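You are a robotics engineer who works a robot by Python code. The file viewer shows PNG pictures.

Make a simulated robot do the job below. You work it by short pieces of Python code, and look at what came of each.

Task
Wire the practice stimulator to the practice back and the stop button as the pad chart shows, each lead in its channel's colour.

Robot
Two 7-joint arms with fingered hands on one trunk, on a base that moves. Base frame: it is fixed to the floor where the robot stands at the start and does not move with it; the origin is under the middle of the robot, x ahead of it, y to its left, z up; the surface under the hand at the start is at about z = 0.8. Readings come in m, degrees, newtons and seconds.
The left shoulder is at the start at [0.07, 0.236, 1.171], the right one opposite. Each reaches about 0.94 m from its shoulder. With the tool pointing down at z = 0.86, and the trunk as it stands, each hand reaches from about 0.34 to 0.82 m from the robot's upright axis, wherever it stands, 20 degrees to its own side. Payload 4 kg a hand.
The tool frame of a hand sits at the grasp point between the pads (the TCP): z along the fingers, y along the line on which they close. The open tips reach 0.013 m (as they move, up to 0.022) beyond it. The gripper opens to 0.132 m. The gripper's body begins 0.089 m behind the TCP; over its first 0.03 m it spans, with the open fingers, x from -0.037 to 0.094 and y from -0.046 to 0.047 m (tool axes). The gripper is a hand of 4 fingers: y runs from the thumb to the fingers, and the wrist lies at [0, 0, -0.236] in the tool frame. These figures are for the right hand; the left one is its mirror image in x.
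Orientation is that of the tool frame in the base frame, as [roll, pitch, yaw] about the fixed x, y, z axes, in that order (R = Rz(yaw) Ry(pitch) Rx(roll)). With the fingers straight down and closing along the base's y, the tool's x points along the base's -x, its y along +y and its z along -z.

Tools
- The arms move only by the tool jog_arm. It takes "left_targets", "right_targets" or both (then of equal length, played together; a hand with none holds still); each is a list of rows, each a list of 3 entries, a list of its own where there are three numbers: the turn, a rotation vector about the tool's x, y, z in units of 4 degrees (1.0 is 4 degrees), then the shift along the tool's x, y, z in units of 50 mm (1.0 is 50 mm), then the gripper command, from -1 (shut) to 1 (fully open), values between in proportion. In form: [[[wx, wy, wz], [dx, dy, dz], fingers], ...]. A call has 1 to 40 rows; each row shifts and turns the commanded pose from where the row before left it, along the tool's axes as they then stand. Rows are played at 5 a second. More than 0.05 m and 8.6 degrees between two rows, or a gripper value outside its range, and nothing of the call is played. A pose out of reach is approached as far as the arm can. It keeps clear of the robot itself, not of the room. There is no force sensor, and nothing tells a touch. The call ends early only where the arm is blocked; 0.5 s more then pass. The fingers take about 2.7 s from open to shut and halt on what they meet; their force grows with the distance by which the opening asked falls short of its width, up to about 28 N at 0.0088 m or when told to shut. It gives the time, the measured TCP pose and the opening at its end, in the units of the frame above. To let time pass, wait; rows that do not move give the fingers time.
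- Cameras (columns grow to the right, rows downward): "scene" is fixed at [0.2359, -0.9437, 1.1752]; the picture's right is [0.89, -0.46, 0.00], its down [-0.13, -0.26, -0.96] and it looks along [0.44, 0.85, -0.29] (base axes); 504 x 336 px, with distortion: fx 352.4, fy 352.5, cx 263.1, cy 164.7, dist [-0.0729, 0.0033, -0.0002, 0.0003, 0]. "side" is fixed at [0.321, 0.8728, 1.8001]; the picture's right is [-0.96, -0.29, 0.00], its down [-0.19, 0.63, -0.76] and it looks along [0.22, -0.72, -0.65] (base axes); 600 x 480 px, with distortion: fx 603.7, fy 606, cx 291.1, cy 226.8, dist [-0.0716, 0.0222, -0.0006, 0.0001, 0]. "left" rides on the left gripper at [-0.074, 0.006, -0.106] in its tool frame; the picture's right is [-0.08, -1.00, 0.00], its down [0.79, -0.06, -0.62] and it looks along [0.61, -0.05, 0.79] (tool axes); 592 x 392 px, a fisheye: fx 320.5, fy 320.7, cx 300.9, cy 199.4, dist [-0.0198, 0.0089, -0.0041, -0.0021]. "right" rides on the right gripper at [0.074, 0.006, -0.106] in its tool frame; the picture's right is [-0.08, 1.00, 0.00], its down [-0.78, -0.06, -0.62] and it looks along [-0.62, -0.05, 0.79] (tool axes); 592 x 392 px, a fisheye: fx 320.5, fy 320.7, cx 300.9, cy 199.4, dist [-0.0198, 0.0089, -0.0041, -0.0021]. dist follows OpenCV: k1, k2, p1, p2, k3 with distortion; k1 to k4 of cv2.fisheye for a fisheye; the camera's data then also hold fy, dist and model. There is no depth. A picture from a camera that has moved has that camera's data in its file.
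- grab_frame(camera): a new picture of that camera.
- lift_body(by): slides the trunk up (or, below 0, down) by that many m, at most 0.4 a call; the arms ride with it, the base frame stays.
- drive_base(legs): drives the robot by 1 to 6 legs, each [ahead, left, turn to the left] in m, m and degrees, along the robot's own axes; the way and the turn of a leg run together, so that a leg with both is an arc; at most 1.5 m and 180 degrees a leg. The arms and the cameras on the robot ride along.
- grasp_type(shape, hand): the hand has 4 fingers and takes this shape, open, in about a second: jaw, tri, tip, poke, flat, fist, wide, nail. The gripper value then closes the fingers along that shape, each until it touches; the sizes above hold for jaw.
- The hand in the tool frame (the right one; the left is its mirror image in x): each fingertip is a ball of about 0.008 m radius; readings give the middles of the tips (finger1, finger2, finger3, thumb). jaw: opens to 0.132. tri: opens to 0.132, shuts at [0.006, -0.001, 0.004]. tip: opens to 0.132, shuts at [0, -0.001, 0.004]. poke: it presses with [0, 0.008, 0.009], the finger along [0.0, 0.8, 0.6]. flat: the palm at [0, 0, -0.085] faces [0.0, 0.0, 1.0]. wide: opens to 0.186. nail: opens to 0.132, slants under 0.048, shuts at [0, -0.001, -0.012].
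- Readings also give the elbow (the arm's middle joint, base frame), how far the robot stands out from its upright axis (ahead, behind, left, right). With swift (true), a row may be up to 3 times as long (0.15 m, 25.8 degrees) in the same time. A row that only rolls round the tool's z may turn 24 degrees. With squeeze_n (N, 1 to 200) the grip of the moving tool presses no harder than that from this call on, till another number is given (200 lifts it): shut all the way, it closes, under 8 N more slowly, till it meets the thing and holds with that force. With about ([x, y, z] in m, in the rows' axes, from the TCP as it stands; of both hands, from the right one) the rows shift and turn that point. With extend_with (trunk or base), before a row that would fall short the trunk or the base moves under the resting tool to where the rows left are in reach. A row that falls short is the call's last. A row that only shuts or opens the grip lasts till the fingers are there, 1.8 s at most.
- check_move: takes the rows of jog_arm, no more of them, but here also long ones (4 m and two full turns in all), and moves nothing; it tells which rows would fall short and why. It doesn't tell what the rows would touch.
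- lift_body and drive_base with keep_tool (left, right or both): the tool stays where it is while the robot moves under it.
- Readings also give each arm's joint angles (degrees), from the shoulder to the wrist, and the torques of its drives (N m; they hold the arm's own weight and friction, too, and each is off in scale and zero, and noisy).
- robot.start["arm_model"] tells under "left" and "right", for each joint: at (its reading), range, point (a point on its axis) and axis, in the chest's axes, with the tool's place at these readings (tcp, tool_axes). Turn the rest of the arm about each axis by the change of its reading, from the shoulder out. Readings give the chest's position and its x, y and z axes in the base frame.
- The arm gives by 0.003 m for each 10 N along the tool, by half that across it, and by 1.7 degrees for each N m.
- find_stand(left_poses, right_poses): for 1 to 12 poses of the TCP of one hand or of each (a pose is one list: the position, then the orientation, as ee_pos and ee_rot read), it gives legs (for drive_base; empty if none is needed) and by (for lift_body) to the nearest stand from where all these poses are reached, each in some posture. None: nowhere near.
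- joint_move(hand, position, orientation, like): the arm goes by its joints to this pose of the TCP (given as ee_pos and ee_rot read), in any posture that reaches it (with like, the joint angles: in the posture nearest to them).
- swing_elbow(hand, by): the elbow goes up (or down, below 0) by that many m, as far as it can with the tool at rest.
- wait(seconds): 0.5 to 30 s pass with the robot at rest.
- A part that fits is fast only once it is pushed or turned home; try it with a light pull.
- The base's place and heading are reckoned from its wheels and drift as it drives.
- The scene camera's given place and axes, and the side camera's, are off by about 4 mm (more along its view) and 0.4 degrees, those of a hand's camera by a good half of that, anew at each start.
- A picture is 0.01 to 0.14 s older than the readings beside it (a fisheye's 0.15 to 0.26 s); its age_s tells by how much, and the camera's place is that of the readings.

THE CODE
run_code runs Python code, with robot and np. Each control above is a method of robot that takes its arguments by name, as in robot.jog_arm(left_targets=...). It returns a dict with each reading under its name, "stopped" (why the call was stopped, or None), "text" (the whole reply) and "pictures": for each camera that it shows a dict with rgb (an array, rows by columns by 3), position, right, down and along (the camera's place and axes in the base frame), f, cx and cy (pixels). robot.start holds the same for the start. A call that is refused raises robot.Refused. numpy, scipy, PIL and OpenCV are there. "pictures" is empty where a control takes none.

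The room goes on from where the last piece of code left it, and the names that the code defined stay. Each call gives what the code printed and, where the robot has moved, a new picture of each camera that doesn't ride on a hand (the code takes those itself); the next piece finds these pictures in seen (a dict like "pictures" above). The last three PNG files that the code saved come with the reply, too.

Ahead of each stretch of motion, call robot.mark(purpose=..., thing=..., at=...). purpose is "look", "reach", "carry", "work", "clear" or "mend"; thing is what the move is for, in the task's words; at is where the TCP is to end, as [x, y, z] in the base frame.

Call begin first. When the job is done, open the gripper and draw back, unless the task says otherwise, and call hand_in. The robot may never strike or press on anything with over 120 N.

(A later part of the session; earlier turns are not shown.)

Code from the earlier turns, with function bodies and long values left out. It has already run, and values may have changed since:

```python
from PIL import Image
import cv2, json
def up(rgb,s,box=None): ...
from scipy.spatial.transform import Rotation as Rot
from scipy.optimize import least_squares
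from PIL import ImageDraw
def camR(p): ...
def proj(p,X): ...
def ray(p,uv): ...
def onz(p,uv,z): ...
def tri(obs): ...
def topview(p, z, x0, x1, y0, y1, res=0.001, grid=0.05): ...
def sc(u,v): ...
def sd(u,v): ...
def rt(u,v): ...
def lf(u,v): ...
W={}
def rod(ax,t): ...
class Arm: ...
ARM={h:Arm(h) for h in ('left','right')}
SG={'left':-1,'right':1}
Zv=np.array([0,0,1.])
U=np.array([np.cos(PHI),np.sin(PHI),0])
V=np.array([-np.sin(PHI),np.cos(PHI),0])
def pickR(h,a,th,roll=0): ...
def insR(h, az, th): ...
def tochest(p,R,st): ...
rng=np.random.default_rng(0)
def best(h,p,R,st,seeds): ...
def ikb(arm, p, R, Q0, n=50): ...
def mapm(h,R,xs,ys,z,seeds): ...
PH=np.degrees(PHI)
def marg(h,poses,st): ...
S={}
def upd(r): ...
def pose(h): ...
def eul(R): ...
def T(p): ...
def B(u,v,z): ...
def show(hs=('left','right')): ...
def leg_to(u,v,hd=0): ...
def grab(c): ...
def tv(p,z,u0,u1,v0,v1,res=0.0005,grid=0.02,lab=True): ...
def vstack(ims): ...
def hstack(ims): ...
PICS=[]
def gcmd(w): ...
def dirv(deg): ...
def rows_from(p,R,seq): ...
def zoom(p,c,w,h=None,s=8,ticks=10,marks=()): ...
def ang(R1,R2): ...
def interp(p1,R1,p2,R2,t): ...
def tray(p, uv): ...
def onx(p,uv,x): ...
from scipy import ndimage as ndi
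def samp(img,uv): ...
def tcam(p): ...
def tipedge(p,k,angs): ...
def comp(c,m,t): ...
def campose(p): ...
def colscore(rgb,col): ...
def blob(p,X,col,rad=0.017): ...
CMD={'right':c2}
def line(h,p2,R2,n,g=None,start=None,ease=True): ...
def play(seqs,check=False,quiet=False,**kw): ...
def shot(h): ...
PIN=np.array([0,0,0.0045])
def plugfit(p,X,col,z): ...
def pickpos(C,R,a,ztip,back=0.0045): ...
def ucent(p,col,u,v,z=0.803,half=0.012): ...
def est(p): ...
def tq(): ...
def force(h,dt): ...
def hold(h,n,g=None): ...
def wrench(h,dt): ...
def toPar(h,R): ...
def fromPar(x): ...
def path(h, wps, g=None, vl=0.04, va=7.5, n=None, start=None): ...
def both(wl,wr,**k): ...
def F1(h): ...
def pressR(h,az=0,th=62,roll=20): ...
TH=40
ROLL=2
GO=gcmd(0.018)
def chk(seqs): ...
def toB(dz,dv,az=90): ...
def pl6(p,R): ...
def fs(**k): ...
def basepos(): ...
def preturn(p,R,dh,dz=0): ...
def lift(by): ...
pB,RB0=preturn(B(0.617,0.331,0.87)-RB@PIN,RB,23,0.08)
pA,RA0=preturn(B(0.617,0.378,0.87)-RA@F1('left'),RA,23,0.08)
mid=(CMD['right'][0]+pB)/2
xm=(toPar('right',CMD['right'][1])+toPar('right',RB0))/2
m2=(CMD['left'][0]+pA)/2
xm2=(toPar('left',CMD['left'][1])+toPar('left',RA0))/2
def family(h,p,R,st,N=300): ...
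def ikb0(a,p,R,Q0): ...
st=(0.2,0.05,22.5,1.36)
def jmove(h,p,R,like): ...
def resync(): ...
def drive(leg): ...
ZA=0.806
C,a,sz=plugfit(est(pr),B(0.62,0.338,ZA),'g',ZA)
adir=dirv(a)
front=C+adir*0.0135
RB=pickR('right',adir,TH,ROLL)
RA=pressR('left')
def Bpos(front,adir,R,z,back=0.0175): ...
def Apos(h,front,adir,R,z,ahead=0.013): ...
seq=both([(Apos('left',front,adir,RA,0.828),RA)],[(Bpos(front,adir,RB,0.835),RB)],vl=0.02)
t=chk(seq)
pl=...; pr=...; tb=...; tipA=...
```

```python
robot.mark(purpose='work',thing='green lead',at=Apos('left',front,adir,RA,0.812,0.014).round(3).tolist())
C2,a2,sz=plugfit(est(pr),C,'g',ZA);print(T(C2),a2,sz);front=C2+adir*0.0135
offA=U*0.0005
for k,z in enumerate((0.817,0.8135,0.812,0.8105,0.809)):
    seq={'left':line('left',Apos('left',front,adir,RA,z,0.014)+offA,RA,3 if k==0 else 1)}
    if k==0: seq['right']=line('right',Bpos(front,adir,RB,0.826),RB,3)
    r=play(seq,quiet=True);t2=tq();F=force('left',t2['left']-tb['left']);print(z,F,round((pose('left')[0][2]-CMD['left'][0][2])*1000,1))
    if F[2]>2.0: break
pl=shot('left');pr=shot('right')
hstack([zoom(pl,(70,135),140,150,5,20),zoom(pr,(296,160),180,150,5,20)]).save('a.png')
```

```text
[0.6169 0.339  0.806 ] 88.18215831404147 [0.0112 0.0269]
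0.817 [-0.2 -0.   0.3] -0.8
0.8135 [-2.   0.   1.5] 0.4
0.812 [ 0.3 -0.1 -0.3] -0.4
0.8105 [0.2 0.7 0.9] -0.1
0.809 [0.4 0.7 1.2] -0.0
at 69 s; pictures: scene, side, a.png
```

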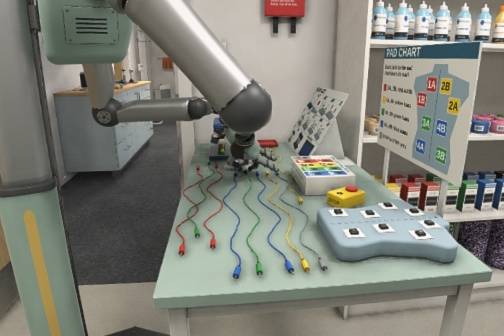

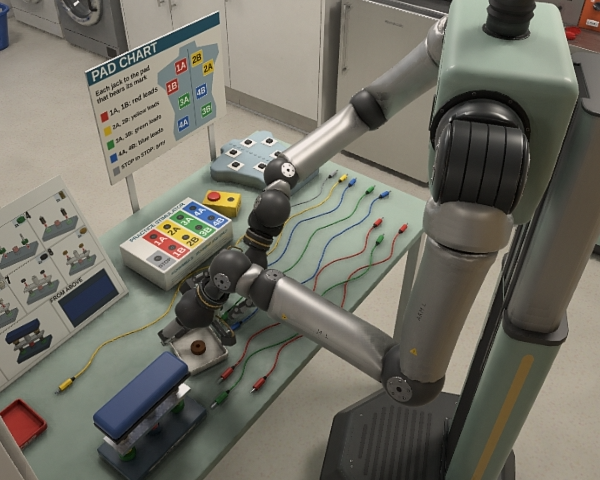

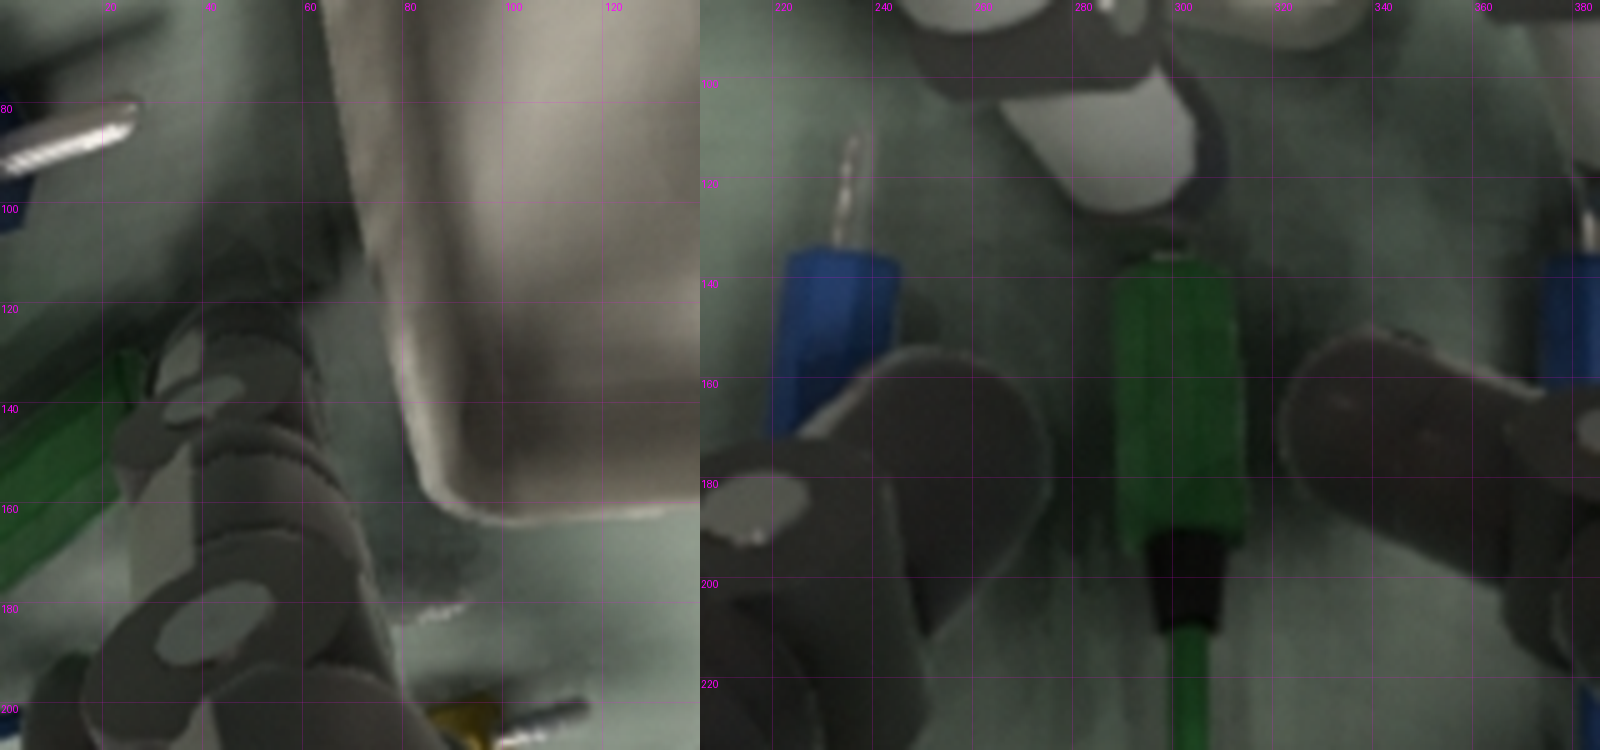

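```python
def planeview(p,o,ex,ey,xr,yr,res=0.0001,grid=0.005,gain=1.0):
    xs=np.arange(xr[0],xr[1],res);ys=np.arange(yr[1],yr[0],-res);xx,yy=np.meshgrid(xs,ys);X=o+xx[...,None]*ex+yy[...,None]*ey
    uv=proj(p,X).astype(np.float32);a=cv2.remap(p['rgb'],uv[...,0],uv[...,1],cv2.INTER_CUBIC)
    if gain!=1: a=(255*(a/255.)**(1/gain)).astype(np.uint8)
    im=Image.fromarray(a);d=ImageDraw.Draw(im,'RGBA')
    for x in np.arange(np.ceil(xr[0]/grid)*grid,xr[1],grid):
        c=(x-xr[0])/res;d.line([(c,0),(c,im.height)],fill=(255,0,255,50));d.text((c+2,2),'%.0f'%(x*1000),fill=(255,0,255,255))
    for y in np.arange(np.ceil(yr[0]/grid)*grid,yr[1],grid):
        c=(yr[1]-y)/res;d.line([(0,c),(im.width,c)],fill=(255,0,255,50));d.text((2,c),'%.0f'%(y*1000),fill=(255,0,255,255))
    return im
o=front.copy();o[2]=0.8
vstack([planeview(est(PICS[-4]),o,-adir,Zv,(-0.025,0.04),(-0.01,0.03),gain=1.6),planeview(est(pl),o,-adir,Zv,(-0.025,0.04),(-0.01,0.03),gain=1.6)]).save('a.png');print(S['left_fingertips'])
```

```text
[[-0.0228, 0.1021, -0.0126], [0.0003, 0.0173, 0.0047], [0.0237, 0.1017, -0.0117], [-0.0002, -0.0176, 0.0026]]
at 69 s; pictures: a.png
```

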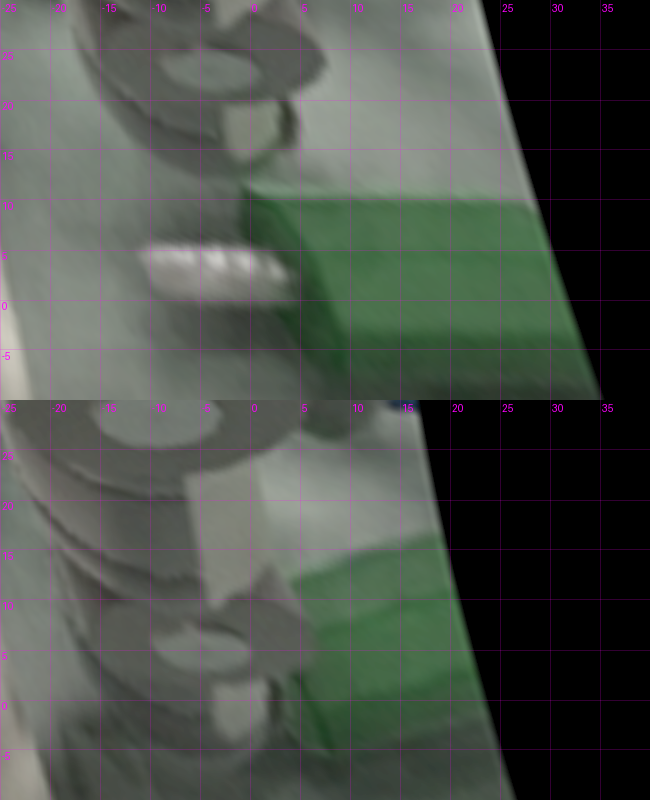

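```python
robot.mark(purpose='reach',thing='green lead',at=Bpos(front,adir,RB,0.812).round(3).tolist())
offB=U*0.0008
tb=tq()
for k,z in enumerate((0.814,0.812,0.8105)):
    r=play({'right':line('right',Bpos(front,adir,RB,z,0.0182)+offB,RB,3 if k==0 else 1)},quiet=True);t2=tq();F=force('right',t2['right']-tb['right']);print(z,F,round((pose('right')[0][2]-CMD['right'][0][2])*1000,1))
    if F[2]>2.0: break
p0=shot('right')
r=play({'right':hold('right',3,-1)},squeeze_n=10);print(S['right_fingertips'])
pl=shot('left');pr=shot('right')
hstack([zoom(p0,(296,160),160,150,5,20),zoom(pr,(296,160),160,150,5,20)]).save('a.png')
```

```text
0.814 [ 1.   1.1 -1.7] -0.3
0.812 [ 1.2  2.  -1.1] 0.6
0.8105 [0.3 1.8 1.5] 1.2
right err mm [0.7 1.  2.5] deg [-0.3   0.23  0.02] w 0.0058 q [ 36.  22. -72.  88. -31. -29. 135.]
[[0.0231, 0.0903, -0.002], [-0.0005, 0.008, 0.0051], [-0.0233, 0.0936, -0.0036], [0.0001, -0.0127, 0.0027]]
at 73 s; pictures: scene, side, a.png
```

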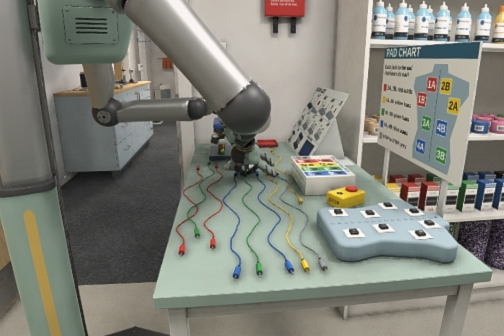

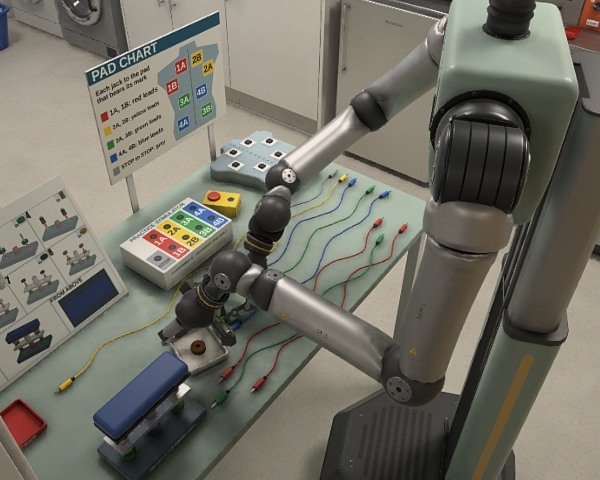

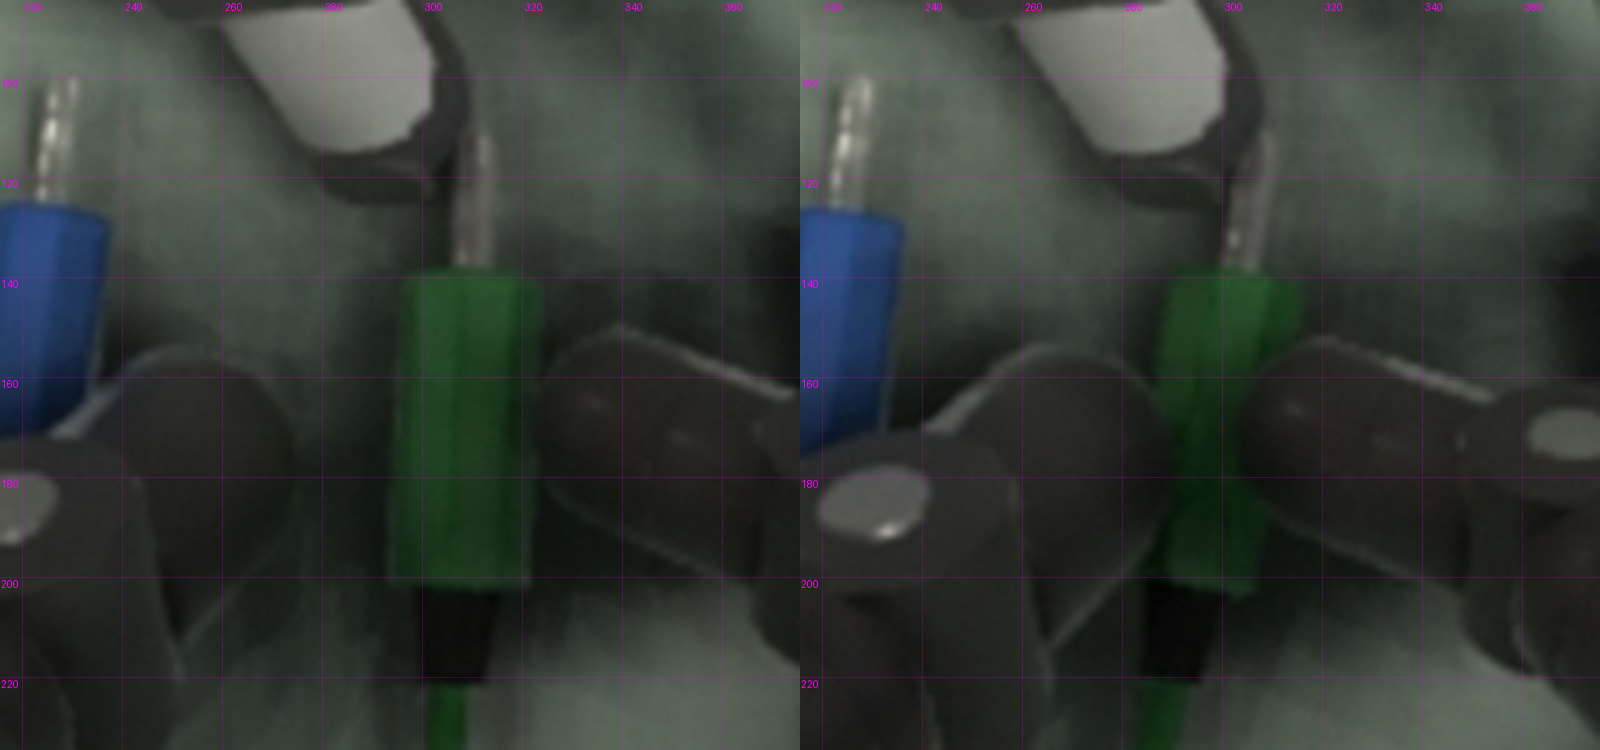

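```python
robot.mark(purpose='mend',thing='green lead',at=CMD['right'][0].round(3).tolist())
sl=line('left',CMD['left'][0]+[0,0,0.011],RA,3);sr=line('right',CMD['right'][0]+[0,0,0.003],RB,2,gcmd(0.021))
r=play({'left':sl+[sl[-1]]*3,'right':sr})
pl=shot('left');pr=shot('right')
def ballfit(p,X,rad=0.008,angs=range(-50,50,6),dbg=False):
    q=est(p);c=proj(q,X);d=np.linalg.norm(X-q['position']);r=320*rad/d;g=ndi.gaussian_filter(p['rgb'].astype(float),(0.6,0.6,0));g=g[...,1]*1.5-g[...,0]*0.5;pts=[]
    for a in np.radians(list(angs)):
        dd=np.array([np.cos(a),np.sin(a)]);ts=np.arange(r-6,r+6,0.1);dv=ndi.gaussian_filter1d(samp(g,c+ts[:,None]*dd),4,order=1);pts.append(c+ts[dv.argmax()]*dd)
    D=np.array([ray(q,u) for u in pts])
    def f(x):
        v=X+U*x[0]+V*x[1]-q['position'];return np.r_[np.linalg.norm(np.cross(D,v),axis=1)-rad,x*0.05]*1000
    s=least_squares(f,[0,0],loss='soft_l1',f_scale=0.2,x_scale=1e-3);return s.x,pts
print('nadir',proj(est(pr),est(pr)['position']-Zv))
ims=[]
for p,pa in ((PICS[-9],PICS[-10]),(PICS[-7],PICS[-8]),(pr,pl)):
    print(p['h'],pa['h'],p['i']);tipA=pa['cmd'][0]+pa['cmd'][1]@F1('left');x,pts=ballfit(p,tipA);print(T(tipA),x)
C,a,sz=plugfit(est(pr),C2,'g',0.8045);print(T(C),a,sz)
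tipA=CMD['left'][0]+CMD['left'][1]@F1('left');x,pts=ballfit(pr,tipA)
hstack([zoom(pr,(296,150),160,150,5,20,marks=pts+[proj(est(pr),tipA+U*x[0]+V*x[1])]),zoom(pl,(70,135),140,150,5,20)]).save('a.png')
print([(p['i'],p['h']) for p in PICS[-12:]])
```

```text
left err mm [-0.9 -0.7 -1. ] deg [-0.11 -0.14 -0.14] w 0.0175 q [   1.   15.  -23.  104.   15.  -70. -106.]
right err mm [-0.2  0.9 -0.7] deg [-0.14  0.13 -0.06] w 0.0203 q [ 36.  22. -72.  88. -31. -30. 135.]
nadir [305.736  210.2979]
left right 35
[0.716  0.307  0.8714] [ 0.021  -0.0054]
left right 37
[0.7182 0.3049 0.8364] [-0.0174  0.0146]
right left 43
[0.6177 0.3665 0.82  ] [-0.0003  0.0009]
[0.6153 0.3381 0.8045] 82.12208038800132 [0.0113 0.0279]
[(32, 'right'), (33, 'left'), (34, 'right'), (35, 'left'), (36, 'right'), (37, 'left'), (38, 'right'), (39, 'right'), (40, 'left'), (41, 'right'), (42, 'left'), (43, 'right')]
at 75 s; pictures: scene, side, a.png
```

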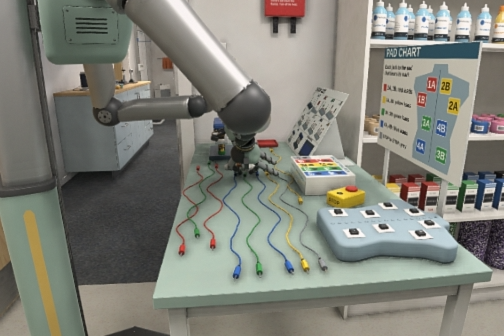

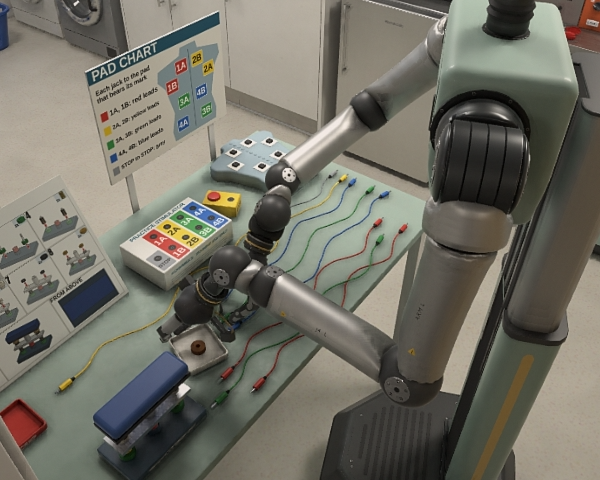

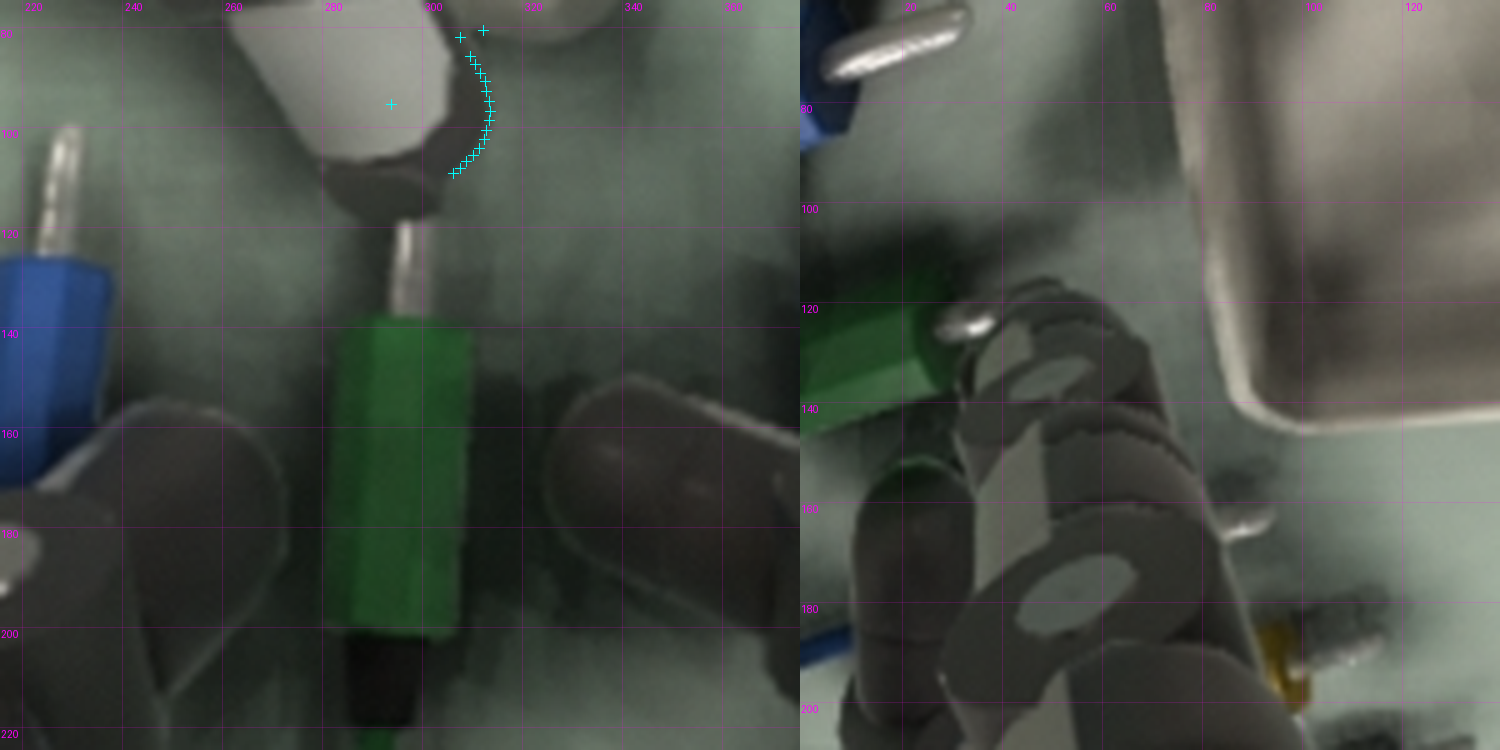

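```python
ZA=0.8045
adir=dirv(82.6);front=C+adir*0.0135
offA=-(U*x[0]+V*x[1])
RB=pickR('right',adir,TH,ROLL)
robot.mark(purpose='reach',thing='green lead',at=Bpos(front,adir,RB,0.812).round(3).tolist())
r=play({'left':line('left',Apos('left',front,adir,RA,0.8185,0.013)+offA,RA,3),'right':line('right',Bpos(front,adir,RB,0.8115,0.018),RB,3,GO)})
pr=shot('right')
tipA=CMD['left'][0]+CMD['left'][1]@F1('left');x,pts=ballfit(pr,tipA);C,a,sz=plugfit(est(pr),C,'g',ZA);ball=tipA+U*x[0]+V*x[1]
print(T(C),a,sz,'ball',T(ball),'target',T(C+dirv(a)*0.0265))
zoom(pr,(296,150),160,150,6,20,marks=pts+[proj(est(pr),ball),proj(est(pr),C+dirv(a)*0.0265),proj(est(pr),C+dirv(a)*0.0135),proj(est(pr),C-dirv(a)*0.0135)]).save('a.png')
```

```text
left err mm [-1.4  0.8 -1.8] deg [-0.11 -0.14 -0.14] w 0.0175 q [   1.   15.  -24.  104.   15.  -70. -106.]
right err mm [-1.   0.2  1.3] deg [-0.04 -0.07  0.06] w 0.0194 q [ 33.  22. -72.  90. -27. -35. 137.]
[0.6157 0.3381 0.8045] 82.2798775203468 [0.0112 0.0278] ball [0.6186 0.3645 0.8185] target [0.6193 0.3644 0.8045]
at 76 s; pictures: scene, side, a.png
```

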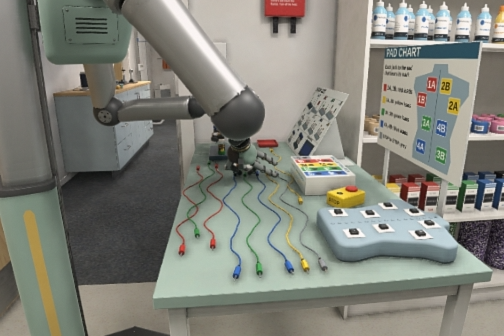

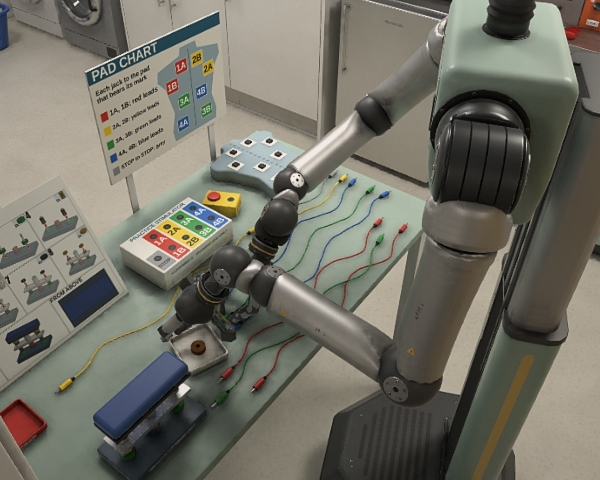

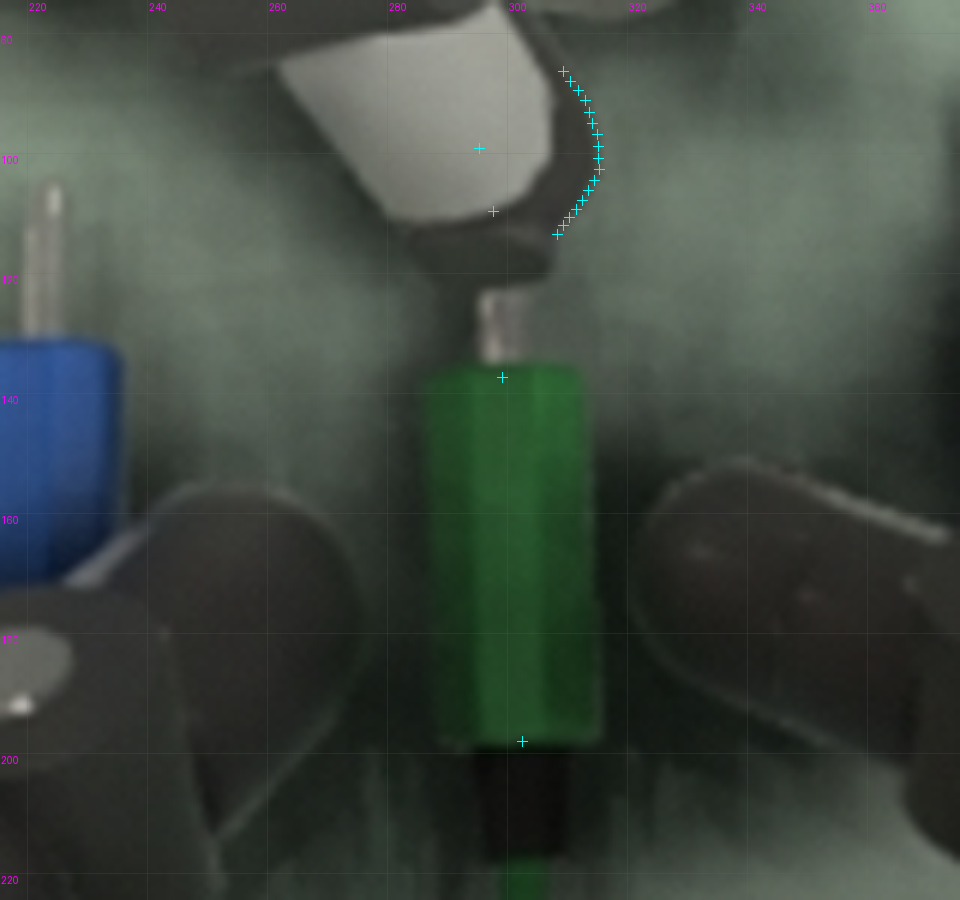

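```python
pA=CMD['left'][0]+U*0.0011;pA0=pA.copy();pA0[2]-=0.005;pA1=pA.copy();pA1[2]-=0.0082
pB=CMD['right'][0]+U*0.0008-adir*0.0012
sl=[(pA-[0,0,0.001],RA,GO),(pA0,RA,GO),(pA1,RA,GO),(pA1,RA,GO),(pA1,RA,GO),(pA1,RA,GO)]
sr=[(pB,RB,GO)]*4+[(pB,RB,-1)]*2
r=play({'left':sl,'right':sr},squeeze_n=10);print(S['right_fingertips'])
pl=shot('left');pr=shot('right')
hstack([zoom(pr,(296,160),160,150,5,20),zoom(pl,(70,135),140,150,5,20)]).save('a.png')
```

```text
left err mm [-2.1  0.3 -0. ] deg [-0.32 -0.3  -0.27] w 0.0175 q [   1.   15.  -23.  103.   15.  -69. -106.]
right err mm [-0.4  0.6  0.4] deg [ 0.02 -0.07 -0.02] w 0.0078 q [ 33.  22. -72.  91. -27. -35. 137.]
[[0.0227, 0.0959, -0.0066], [-0.0002, 0.0115, 0.0048], [-0.0231, 0.0925, -0.0037], [0.0, -0.0117, 0.0036]]
at 78 s; pictures: scene, side, a.png
```

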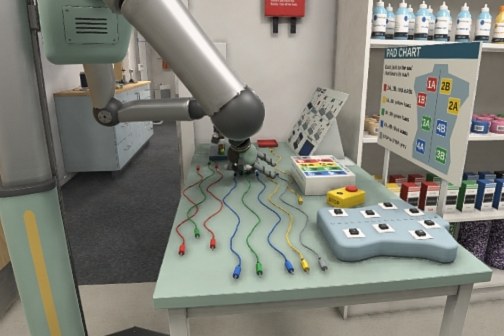

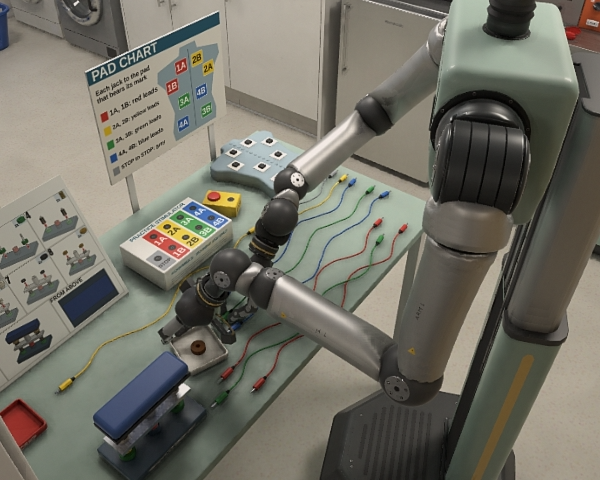

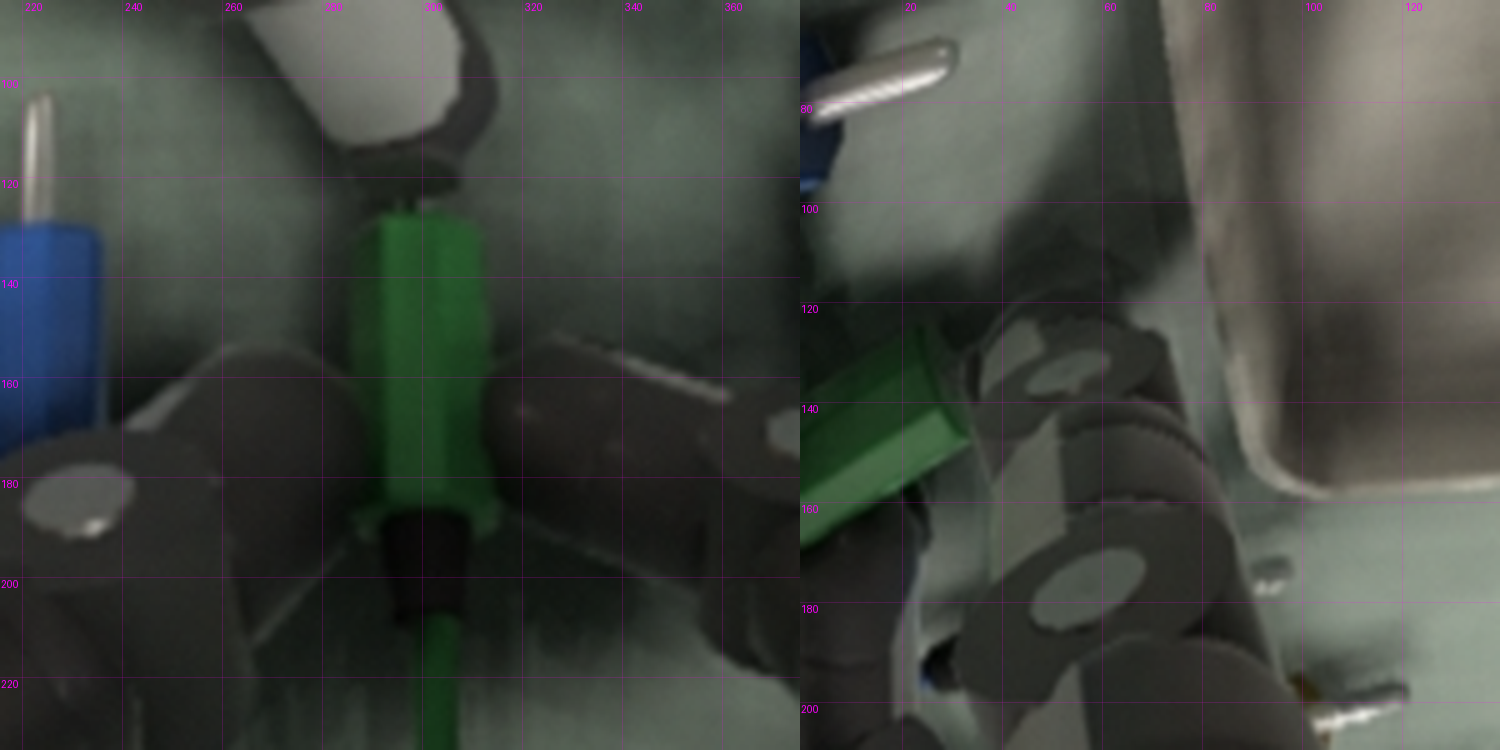

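```python
robot.mark(purpose='carry',thing='green lead',at=(W['p3A']+[0,0,0.02]).round(3).tolist())
iG=pr['i']
sl=line('left',CMD['left'][0]+[0,0,0.075]+V*0.0-U*0.0,RA,6)
sr=hold('right',1)+line('right',CMD['right'][0]+[0,0,0.04],RB,5)
r=play({'left':sl,'right':sr});print(S['right_fingertips'])
pl=shot('left');pr=shot('right')
hstack([zoom(pr,(296,160),160,150,5,20),zoom(pl,(70,135),140,150,5,20)]).save('a.png')
```

```text
left err mm [-1.2 -0.7 -0.3] deg [-0.07 -0.18 -0.23] w 0.0175 q [   4.   17.  -24.  113.   15.  -81. -106.]
right err mm [ 0.   2.  -0.1] deg [ 0.02  0.03 -0.02] w 0.008 q [ 35.  23. -70.  97. -33. -39. 143.]
[[0.0225, 0.0838, 0.0014], [-0.0002, 0.0115, 0.0048], [-0.024, 0.084, 0.002], [-0.0001, -0.0127, 0.0027]]
at 80 s; pictures: scene, side, a.png
```

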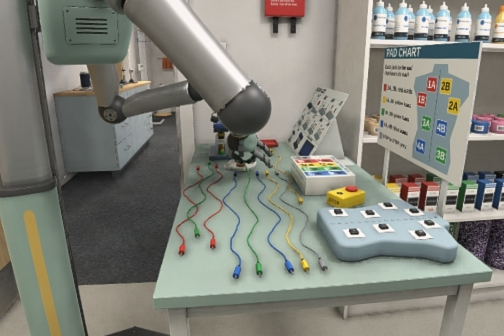

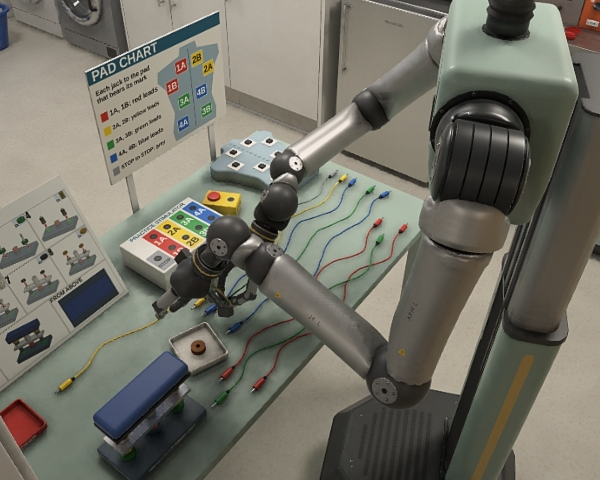

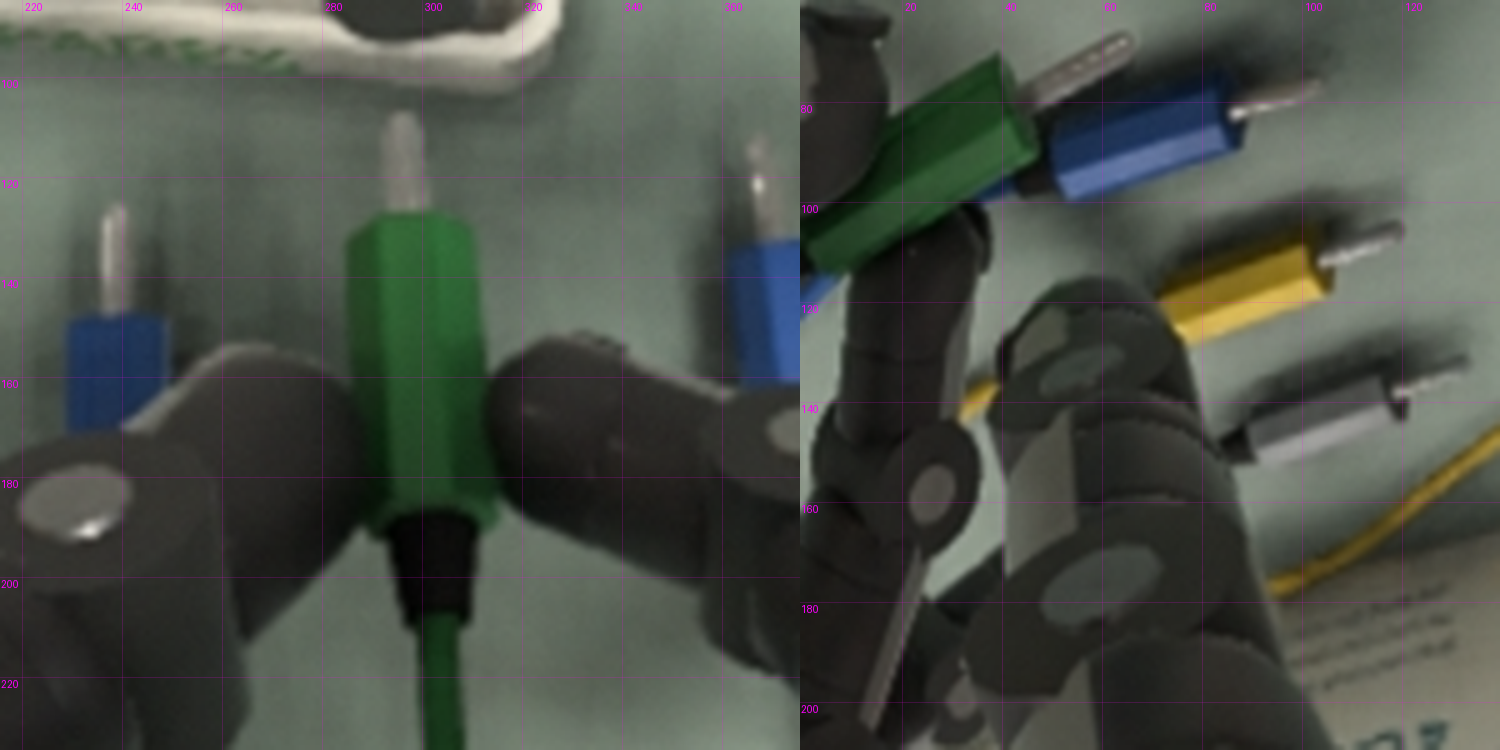

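```python
DIM=dict(w=0.011,L=0.027,r1=0.0037,r2=0.0028,Lr=0.008,rp=0.002,Lp=0.013)
def plugpts(o,Rp,cam,D):
    # o: centre of barrel's front face; Rp columns: axis (to pin), e2, e3. returns points, tangents, group id
    a,e2,e3=Rp.T;Rv=D['w']/2/np.cos(np.pi/8);an=np.pi/8+np.arange(8)*np.pi/4
    vs=[Rv*(np.cos(t)*e2+np.sin(t)*e3) for t in an];ns=[np.cos(t+np.pi/8)*e2+np.sin(t+np.pi/8)*e3 for t in an]
    Pt=[];Tg=[];G=[];cen=o-a*D['L']/2;vv=cam-cen;vv/=np.linalg.norm(vv)
    for k in range(8):
        for s in np.linspace(0.08,0.92,8): Pt.append(o+vs[k]-a*D['L']*s);Tg.append(a);G.append((0,k))
        e=vs[(k+1)%8]-vs[k]
        for s in (0.25,0.5,0.75):
            Pt.append(o+vs[k]+e*s);Tg.append(e);G.append((1,k));Pt.append(o+vs[k]+e*s-a*D['L']);Tg.append(e);G.append((2,k))
    sdv=np.cross(a,vv);sdv/=np.linalg.norm(sdv);fr=np.cross(sdv,a)
    for sg in(1,-1):
        for s in np.linspace(0.25,0.85,4):
            Pt.append(o-a*(D['L']+D['Lr']*s)+sg*sdv*(D['r1']+(D['r2']-D['r1'])*s));Tg.append(a);G.append((3,0))
        for s in np.linspace(0.35,0.8,5): Pt.append(o+a*D['Lp']*s+sg*sdv*D['rp']);Tg.append(a);G.append((4,0))
    up_=np.cross(vv,sdv);up_*=np.sign(up_@a)
    for t in np.radians([-50,-25,0,25,50]):
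        Pt.append(o+a*(D['Lp']-D['rp'])+D['rp']*(np.cos(t)*up_+np.sin(t)*sdv));Tg.append(-np.sin(t)*up_+np.cos(t)*sdv);G.append((5,0))
    for t in np.radians([-30,0,30]):
        Pt.append(o-a*(D['L']+D['Lr'])+D['r2']*(np.cos(t)*fr+np.sin(t)*sdv));Tg.append(sdv);G.append((6,0))
    fv=np.array([n@(cam-cen-n*D['w']/2) for n in ns])/np.linalg.norm(cam-cen)
    vis=[]
    for (g,k) in G:
        if g==0: vis.append(max(fv[k],fv[k-1])>0.12)
        elif g in(1,2): vis.append(fv[k]>0.25)
        else: vis.append(True)
    Tg=np.array(Tg);return np.array(Pt),Tg/np.linalg.norm(Tg,axis=1)[:,None],np.array(vis),np.array(G)[:,0]
def edgeobs(q,Pt,Tg,rng_,img):
    uv=proj(q,Pt);tt=proj(q,Pt+Tg*1e-4)-uv;tt/=np.linalg.norm(tt,axis=1)[:,None]+1e-12;nn=np.c_[-tt[:,1],tt[:,0]]
    ts=np.arange(-rng_-1,rng_+1.01,0.1);prof=sum(samp(img,uv[:,None]+nn[:,None]*ts[None,:,None]+tt[:,None]*k) for k in(-1,0,1))/3
    g=np.linalg.norm(ndi.gaussian_filter1d(prof,5,axis=1,order=1),axis=2)*10
    sc_=g*np.exp(-0.5*(ts/(rng_*0.8))**2);loc=np.zeros_like(g,bool);loc[:,1:-1]=(g[:,1:-1]>g[:,:-2])&(g[:,1:-1]>=g[:,2:]);loc&=np.abs(ts)<=rng_
    i=(sc_*loc).argmax(1);st=(g*loc)[np.arange(len(i)),i]
    ok=(uv[:,0]>2)&(uv[:,0]<589)&(uv[:,1]>2)&(uv[:,1]<389)
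    return uv+nn*ts[i][:,None],nn,np.clip(st/0.08,0,1)*ok
def fitplug(q,o,Rp,occ=(),free=(0,1,2,3,4,5),D=None,dfree=(),rngs=(4,2.5,1.6,1.2),prior=None,skip=()):
    D=dict(D or DIM);img=np.log(q['rgb'].astype(float)+12);cam=q['position']
    for rg in rngs:
        Pt,Tg,vis,G=plugpts(o,Rp,cam,D);m=vis&~np.isin(G,skip)
        for c,rad in occ:
            dr=(Pt-cam)/np.linalg.norm(Pt-cam,axis=1)[:,None];m&=np.linalg.norm(np.cross(dr,c-cam),axis=1)>rad
        ob,nn,w=edgeobs(q,Pt[m],Tg[m],rg,img);w=w*np.where(G[m]==4,0.5,1)
        def ap(x):
            y=np.zeros(6);y[list(free)]=x[:len(free)];D2=dict(D)
            for k,v in zip(dfree,x[len(free):]): D2[k]=D[k]+v*1e-3
            return o+Rp@y[:3]*1e-3,Rp@Rot.from_rotvec(np.radians(y[3:])).as_matrix(),D2
        def f(x):
            o2,R2,D2=ap(x);r=((proj(q,plugpts(o2,R2,cam,D2)[0][m])-ob)*nn).sum(1)*w
            return np.r_[r,x*0.01,prior(o2,R2) if prior else []]
        s=least_squares(f,np.zeros(len(free)+len(dfree)),loss='cauchy',f_scale=0.25*rg if rg>1.3 else 0.3,diff_step=None,max_nfev=12);o,Rp,D=ap(s.x)
    res=s.fun[:m.sum()];cov=np.linalg.inv(s.jac.T@s.jac)*0.3**2
    return dict(o=o,R=Rp,D=D,rms=1.48*np.median(np.abs(res[w>0.3])),sd=np.sqrt(np.diag(cov)),pts=proj(q,plugpts(o,Rp,cam,D)[0][m]),ob=ob,w=w)
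def showfit(p,f,w=90,h=130,s=6):
    c=f['pts'].mean(0);x0=int(round(c[0]-w/2));y0=int(round(c[1]-h/2));q=dict(p);q['rgb']=(255*(p['rgb']/255.)**0.7).astype(np.uint8)
    im=zoom(q,c,w,h,s,20);d=ImageDraw.Draw(im)
    for u in f['pts']: X=(u[0]-x0+.5)*s;Y=(u[1]-y0+.5)*s;d.ellipse([X-1,Y-1,X+1,Y+1],fill=(0,255,255))
    return im
def frameA(a,y): y=y-a*(a@y);y/=np.linalg.norm(y);return np.c_[a,y,np.cross(a,y)]
ims=[]
for i,col,u,v,sg in ((8,'b',0.657,0.338,1),(9,'b',0.659,-0.238,-1),(7,'b',0.659,-0.238,-1),(43,'g',0.6153,0.338,1)):
    q=est(PICS[i]);C_,a_,_=plugfit(q,B(u,v,ZA),col,ZA);ad=dirv(a_)*sg
    f=fitplug(q,C_+ad*0.0135,frameA(ad,np.cross(Zv,ad)),free=(0,1,3,5),dfree=('w','L','r1','r2','Lr','rp','Lp'),skip=(4,5) if i==43 else ())
    print(i,{k:round(v*1000,2) for k,v in f['D'].items()},round(f['rms'],2));ims.append(showfit(PICS[i],f,64,130))
hstack(ims).save('a.png')
```

```text
8 {'w': np.float64(11.47), 'L': np.float64(27.07), 'r1': np.float64(3.62), 'r2': np.float64(2.78), 'Lr': np.float64(7.86), 'rp': np.float64(1.44), 'Lp': np.float64(13.0)} 0.29
9 {'w': np.float64(11.45), 'L': np.float64(26.62), 'r1': np.float64(3.99), 'r2': np.float64(2.85), 'Lr': np.float64(8.52), 'rp': np.float64(0.78), 'Lp': np.float64(14.69)} 0.2
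7 {'w': np.float64(11.32), 'L': np.float64(26.75), 'r1': np.float64(3.79), 'r2': np.float64(2.86), 'Lr': np.float64(8.34), 'rp': np.float64(0.78), 'Lp': np.float64(14.53)} 0.26
43 {'w': np.float64(12.29), 'L': np.float64(27.34), 'r1': np.float64(3.75), 'r2': np.float64(2.72), 'Lr': np.float64(8.07), 'rp': np.float64(2.0), 'Lp': np.float64(13.0)} 0.27
at 80 s; pictures: a.png
```

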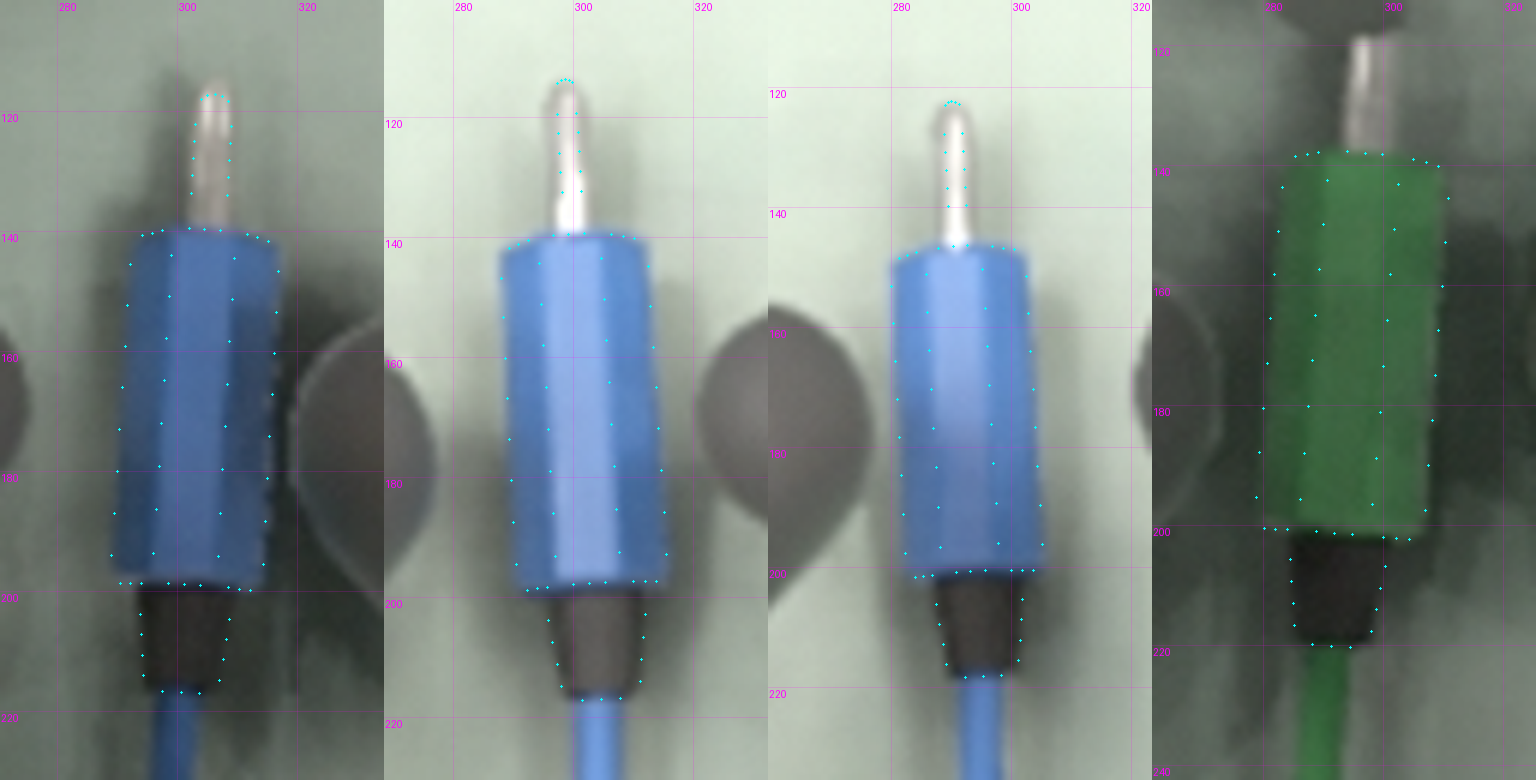

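```python
def fitplug(q,o,Rp,occ=(),free=(0,1,2,3,4,5),D=None,dfree=(),rngs=(4,2.5,1.6,1.2),prior=None,skip=()):
    D=dict(D or DIM);g=q['rgb'].astype(float);c=proj(q,o).astype(int);sub=g[max(c[1]-30,0):c[1]+30,max(c[0]-30,0):c[0]+30];img=g/(sub.mean()+10);cam=q['position']
    for rg in rngs:
        Pt,Tg,vis,G=plugpts(o,Rp,cam,D);m=vis&~np.isin(G,skip)
        for c,rad in occ:
            dr=(Pt-cam)/np.linalg.norm(Pt-cam,axis=1)[:,None];m&=np.linalg.norm(np.cross(dr,c-cam),axis=1)>rad
        ob,nn,w=edgeobs(q,Pt[m],Tg[m],rg,img);w=w*np.where(G[m]==4,0.3,1)
        def ap(x):
            y=np.zeros(6);y[list(free)]=x[:len(free)];D2=dict(D)
            for k,v in zip(dfree,x[len(free):]): D2[k]=D[k]+v*1e-3
            return o+Rp@y[:3]*1e-3,Rp@Rot.from_rotvec(np.radians(y[3:])).as_matrix(),D2
        def f(x):
            o2,R2,D2=ap(x);r=((proj(q,plugpts(o2,R2,cam,D2)[0][m])-ob)*nn).sum(1)*w
            return np.r_[r,x*0.01,prior(o2,R2) if prior else []]
        s=least_squares(f,np.zeros(len(free)+len(dfree)),loss='cauchy',f_scale=0.25*rg if rg>1.3 else 0.3,max_nfev=12);o,Rp,D=ap(s.x)
    res=s.fun[:m.sum()];cov=np.linalg.inv(s.jac.T@s.jac)*0.3**2
    return dict(o=o,R=Rp,D=D,rms=1.48*np.median(np.abs(res[w>0.25])),sd=np.sqrt(np.diag(cov)),pts=proj(q,plugpts(o,Rp,cam,D)[0][m]),ob=ob,w=w)
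for i,col,u,v,sg in ((8,'b',0.657,0.338,1),(9,'b',0.659,-0.238,-1),(7,'b',0.659,-0.238,-1),(43,'g',0.6153,0.338,1),(5,'y',0.69,0.337,1),(2,'y',0.692,-0.238,-1)):
    q=est(PICS[i]) if PICS[i].get('cmd') else PICS[i];C_,a_,_=plugfit(q,B(u,v,ZA),col,ZA);ad=dirv(a_)*sg
    f=fitplug(q,C_+ad*0.0135,frameA(ad,np.cross(Zv,ad)),free=(0,1,3,5),dfree=('w','L','r1','r2','Lr','Lp'),skip=(4,5) if i==43 else (4,))
    print(i,{k:float(round(v*1000,2)) for k,v in f['D'].items()},round(f['rms'],2))
DIM.update(w=0.0112,L=0.0268,Lp=0.014)
def ptool(h,th): return np.array([SG[h]*np.cos(np.radians(th)),0,np.sin(np.radians(th))])
def inhand(p,th=57,free=(0,1,2,3,4,5),prior=None):
    h=p['h'];q=tcam(p);a=ptool(h,th);o=PIN+a*0.0205
    occ=[(np.array([0.001*SG[h],0.012,0.005]),0.0088),(np.array([0.001*SG[h],-0.0135,0.004]),0.0108)]
    return fitplug(q,o,frameA(a,np.array([0,1.,0])),occ=occ,free=free,prior=prior,rngs=(5,3,2,1.2))
def rep(f,h):
    a=f['R'][:,0];d=PIN-f['o'];print('pitch',round(np.degrees(np.arctan2(a[2],a[0]*SG[h])),1),'yaw',round(np.degrees(np.arcsin(a[1])),1),'pinch in plug frame mm',(f['R'].T@d*1000).round(1),'tip',((f['o']+a*DIM['Lp'])*1000).round(1),'rms',round(f['rms'],2),'sd',f['sd'].round(1))
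fB=inhand(pr);rep(fB,'right')
pc,Rc=pr['cmd'];qa=est(pl)
fA=fitplug(qa,pc+Rc@fB['o'],Rc@fB['R'],occ=[(pc+Rc@np.array([0,-0.013,0.004]),0.012)],free=(0,2,3,4),skip=(3,6),rngs=(8,5,3,2,1.2))
fA2=dict(fA,o=Rc.T@(fA['o']-pc),R=Rc.T@fA['R']);rep(fA2,'right')
mk=[proj(qa,pc+Rc@np.array(t)) for t in([0,0.0115,0.0048],[0,-0.0127,0.0035])]
hstack([showfit(pr,fB),showfit(pl,fA,90,90,8)]).save('a.png');print(mk)
```

```text
8 {'w': 11.41, 'L': 26.9, 'r1': 3.93, 'r2': 2.66, 'Lr': 8.14, 'rp': 2.0, 'Lp': 12.83} 0.27
9 {'w': 11.44, 'L': 26.7, 'r1': 4.03, 'r2': 2.9, 'Lr': 8.62, 'rp': 2.0, 'Lp': 14.36} 0.27
7 {'w': 11.47, 'L': 26.67, 'r1': 3.84, 'r2': 2.99, 'Lr': 8.57, 'rp': 2.0, 'Lp': 14.33} 0.22
43 {'w': 12.18, 'L': 27.34, 'r1': 3.77, 'r2': 2.8, 'Lr': 8.19, 'rp': 2.0, 'Lp': 13.0} 0.29
5 {'w': 11.25, 'L': 26.6, 'r1': 3.8, 'r2': 2.57, 'Lr': 7.93, 'rp': 2.0, 'Lp': 13.69} 0.17
2 {'w': 11.47, 'L': 26.86, 'r1': 3.69, 'r2': 2.71, 'Lr': 8.05, 'rp': 2.0, 'Lp': 12.44} 0.14
pitch 56.9 yaw -1.1 pinch in plug frame mm [-18.8  -0.4   2.6] tip [20.  -0.4 30.5] rms 0.26 sd [0.5 0.1 0.8 0.9 0.7 0.2]
pitch 57.2 yaw -0.5 pinch in plug frame mm [-18.6  -1.3  -2.1] tip [15.7 -0.8 33.2] rms 0.26 sd [0.1 0.1 0.9 0.3]
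[array([ 23.4873, 115.9803]), array([ 2.6894, 85.0944])]
at 80 s; pictures: a.png
```

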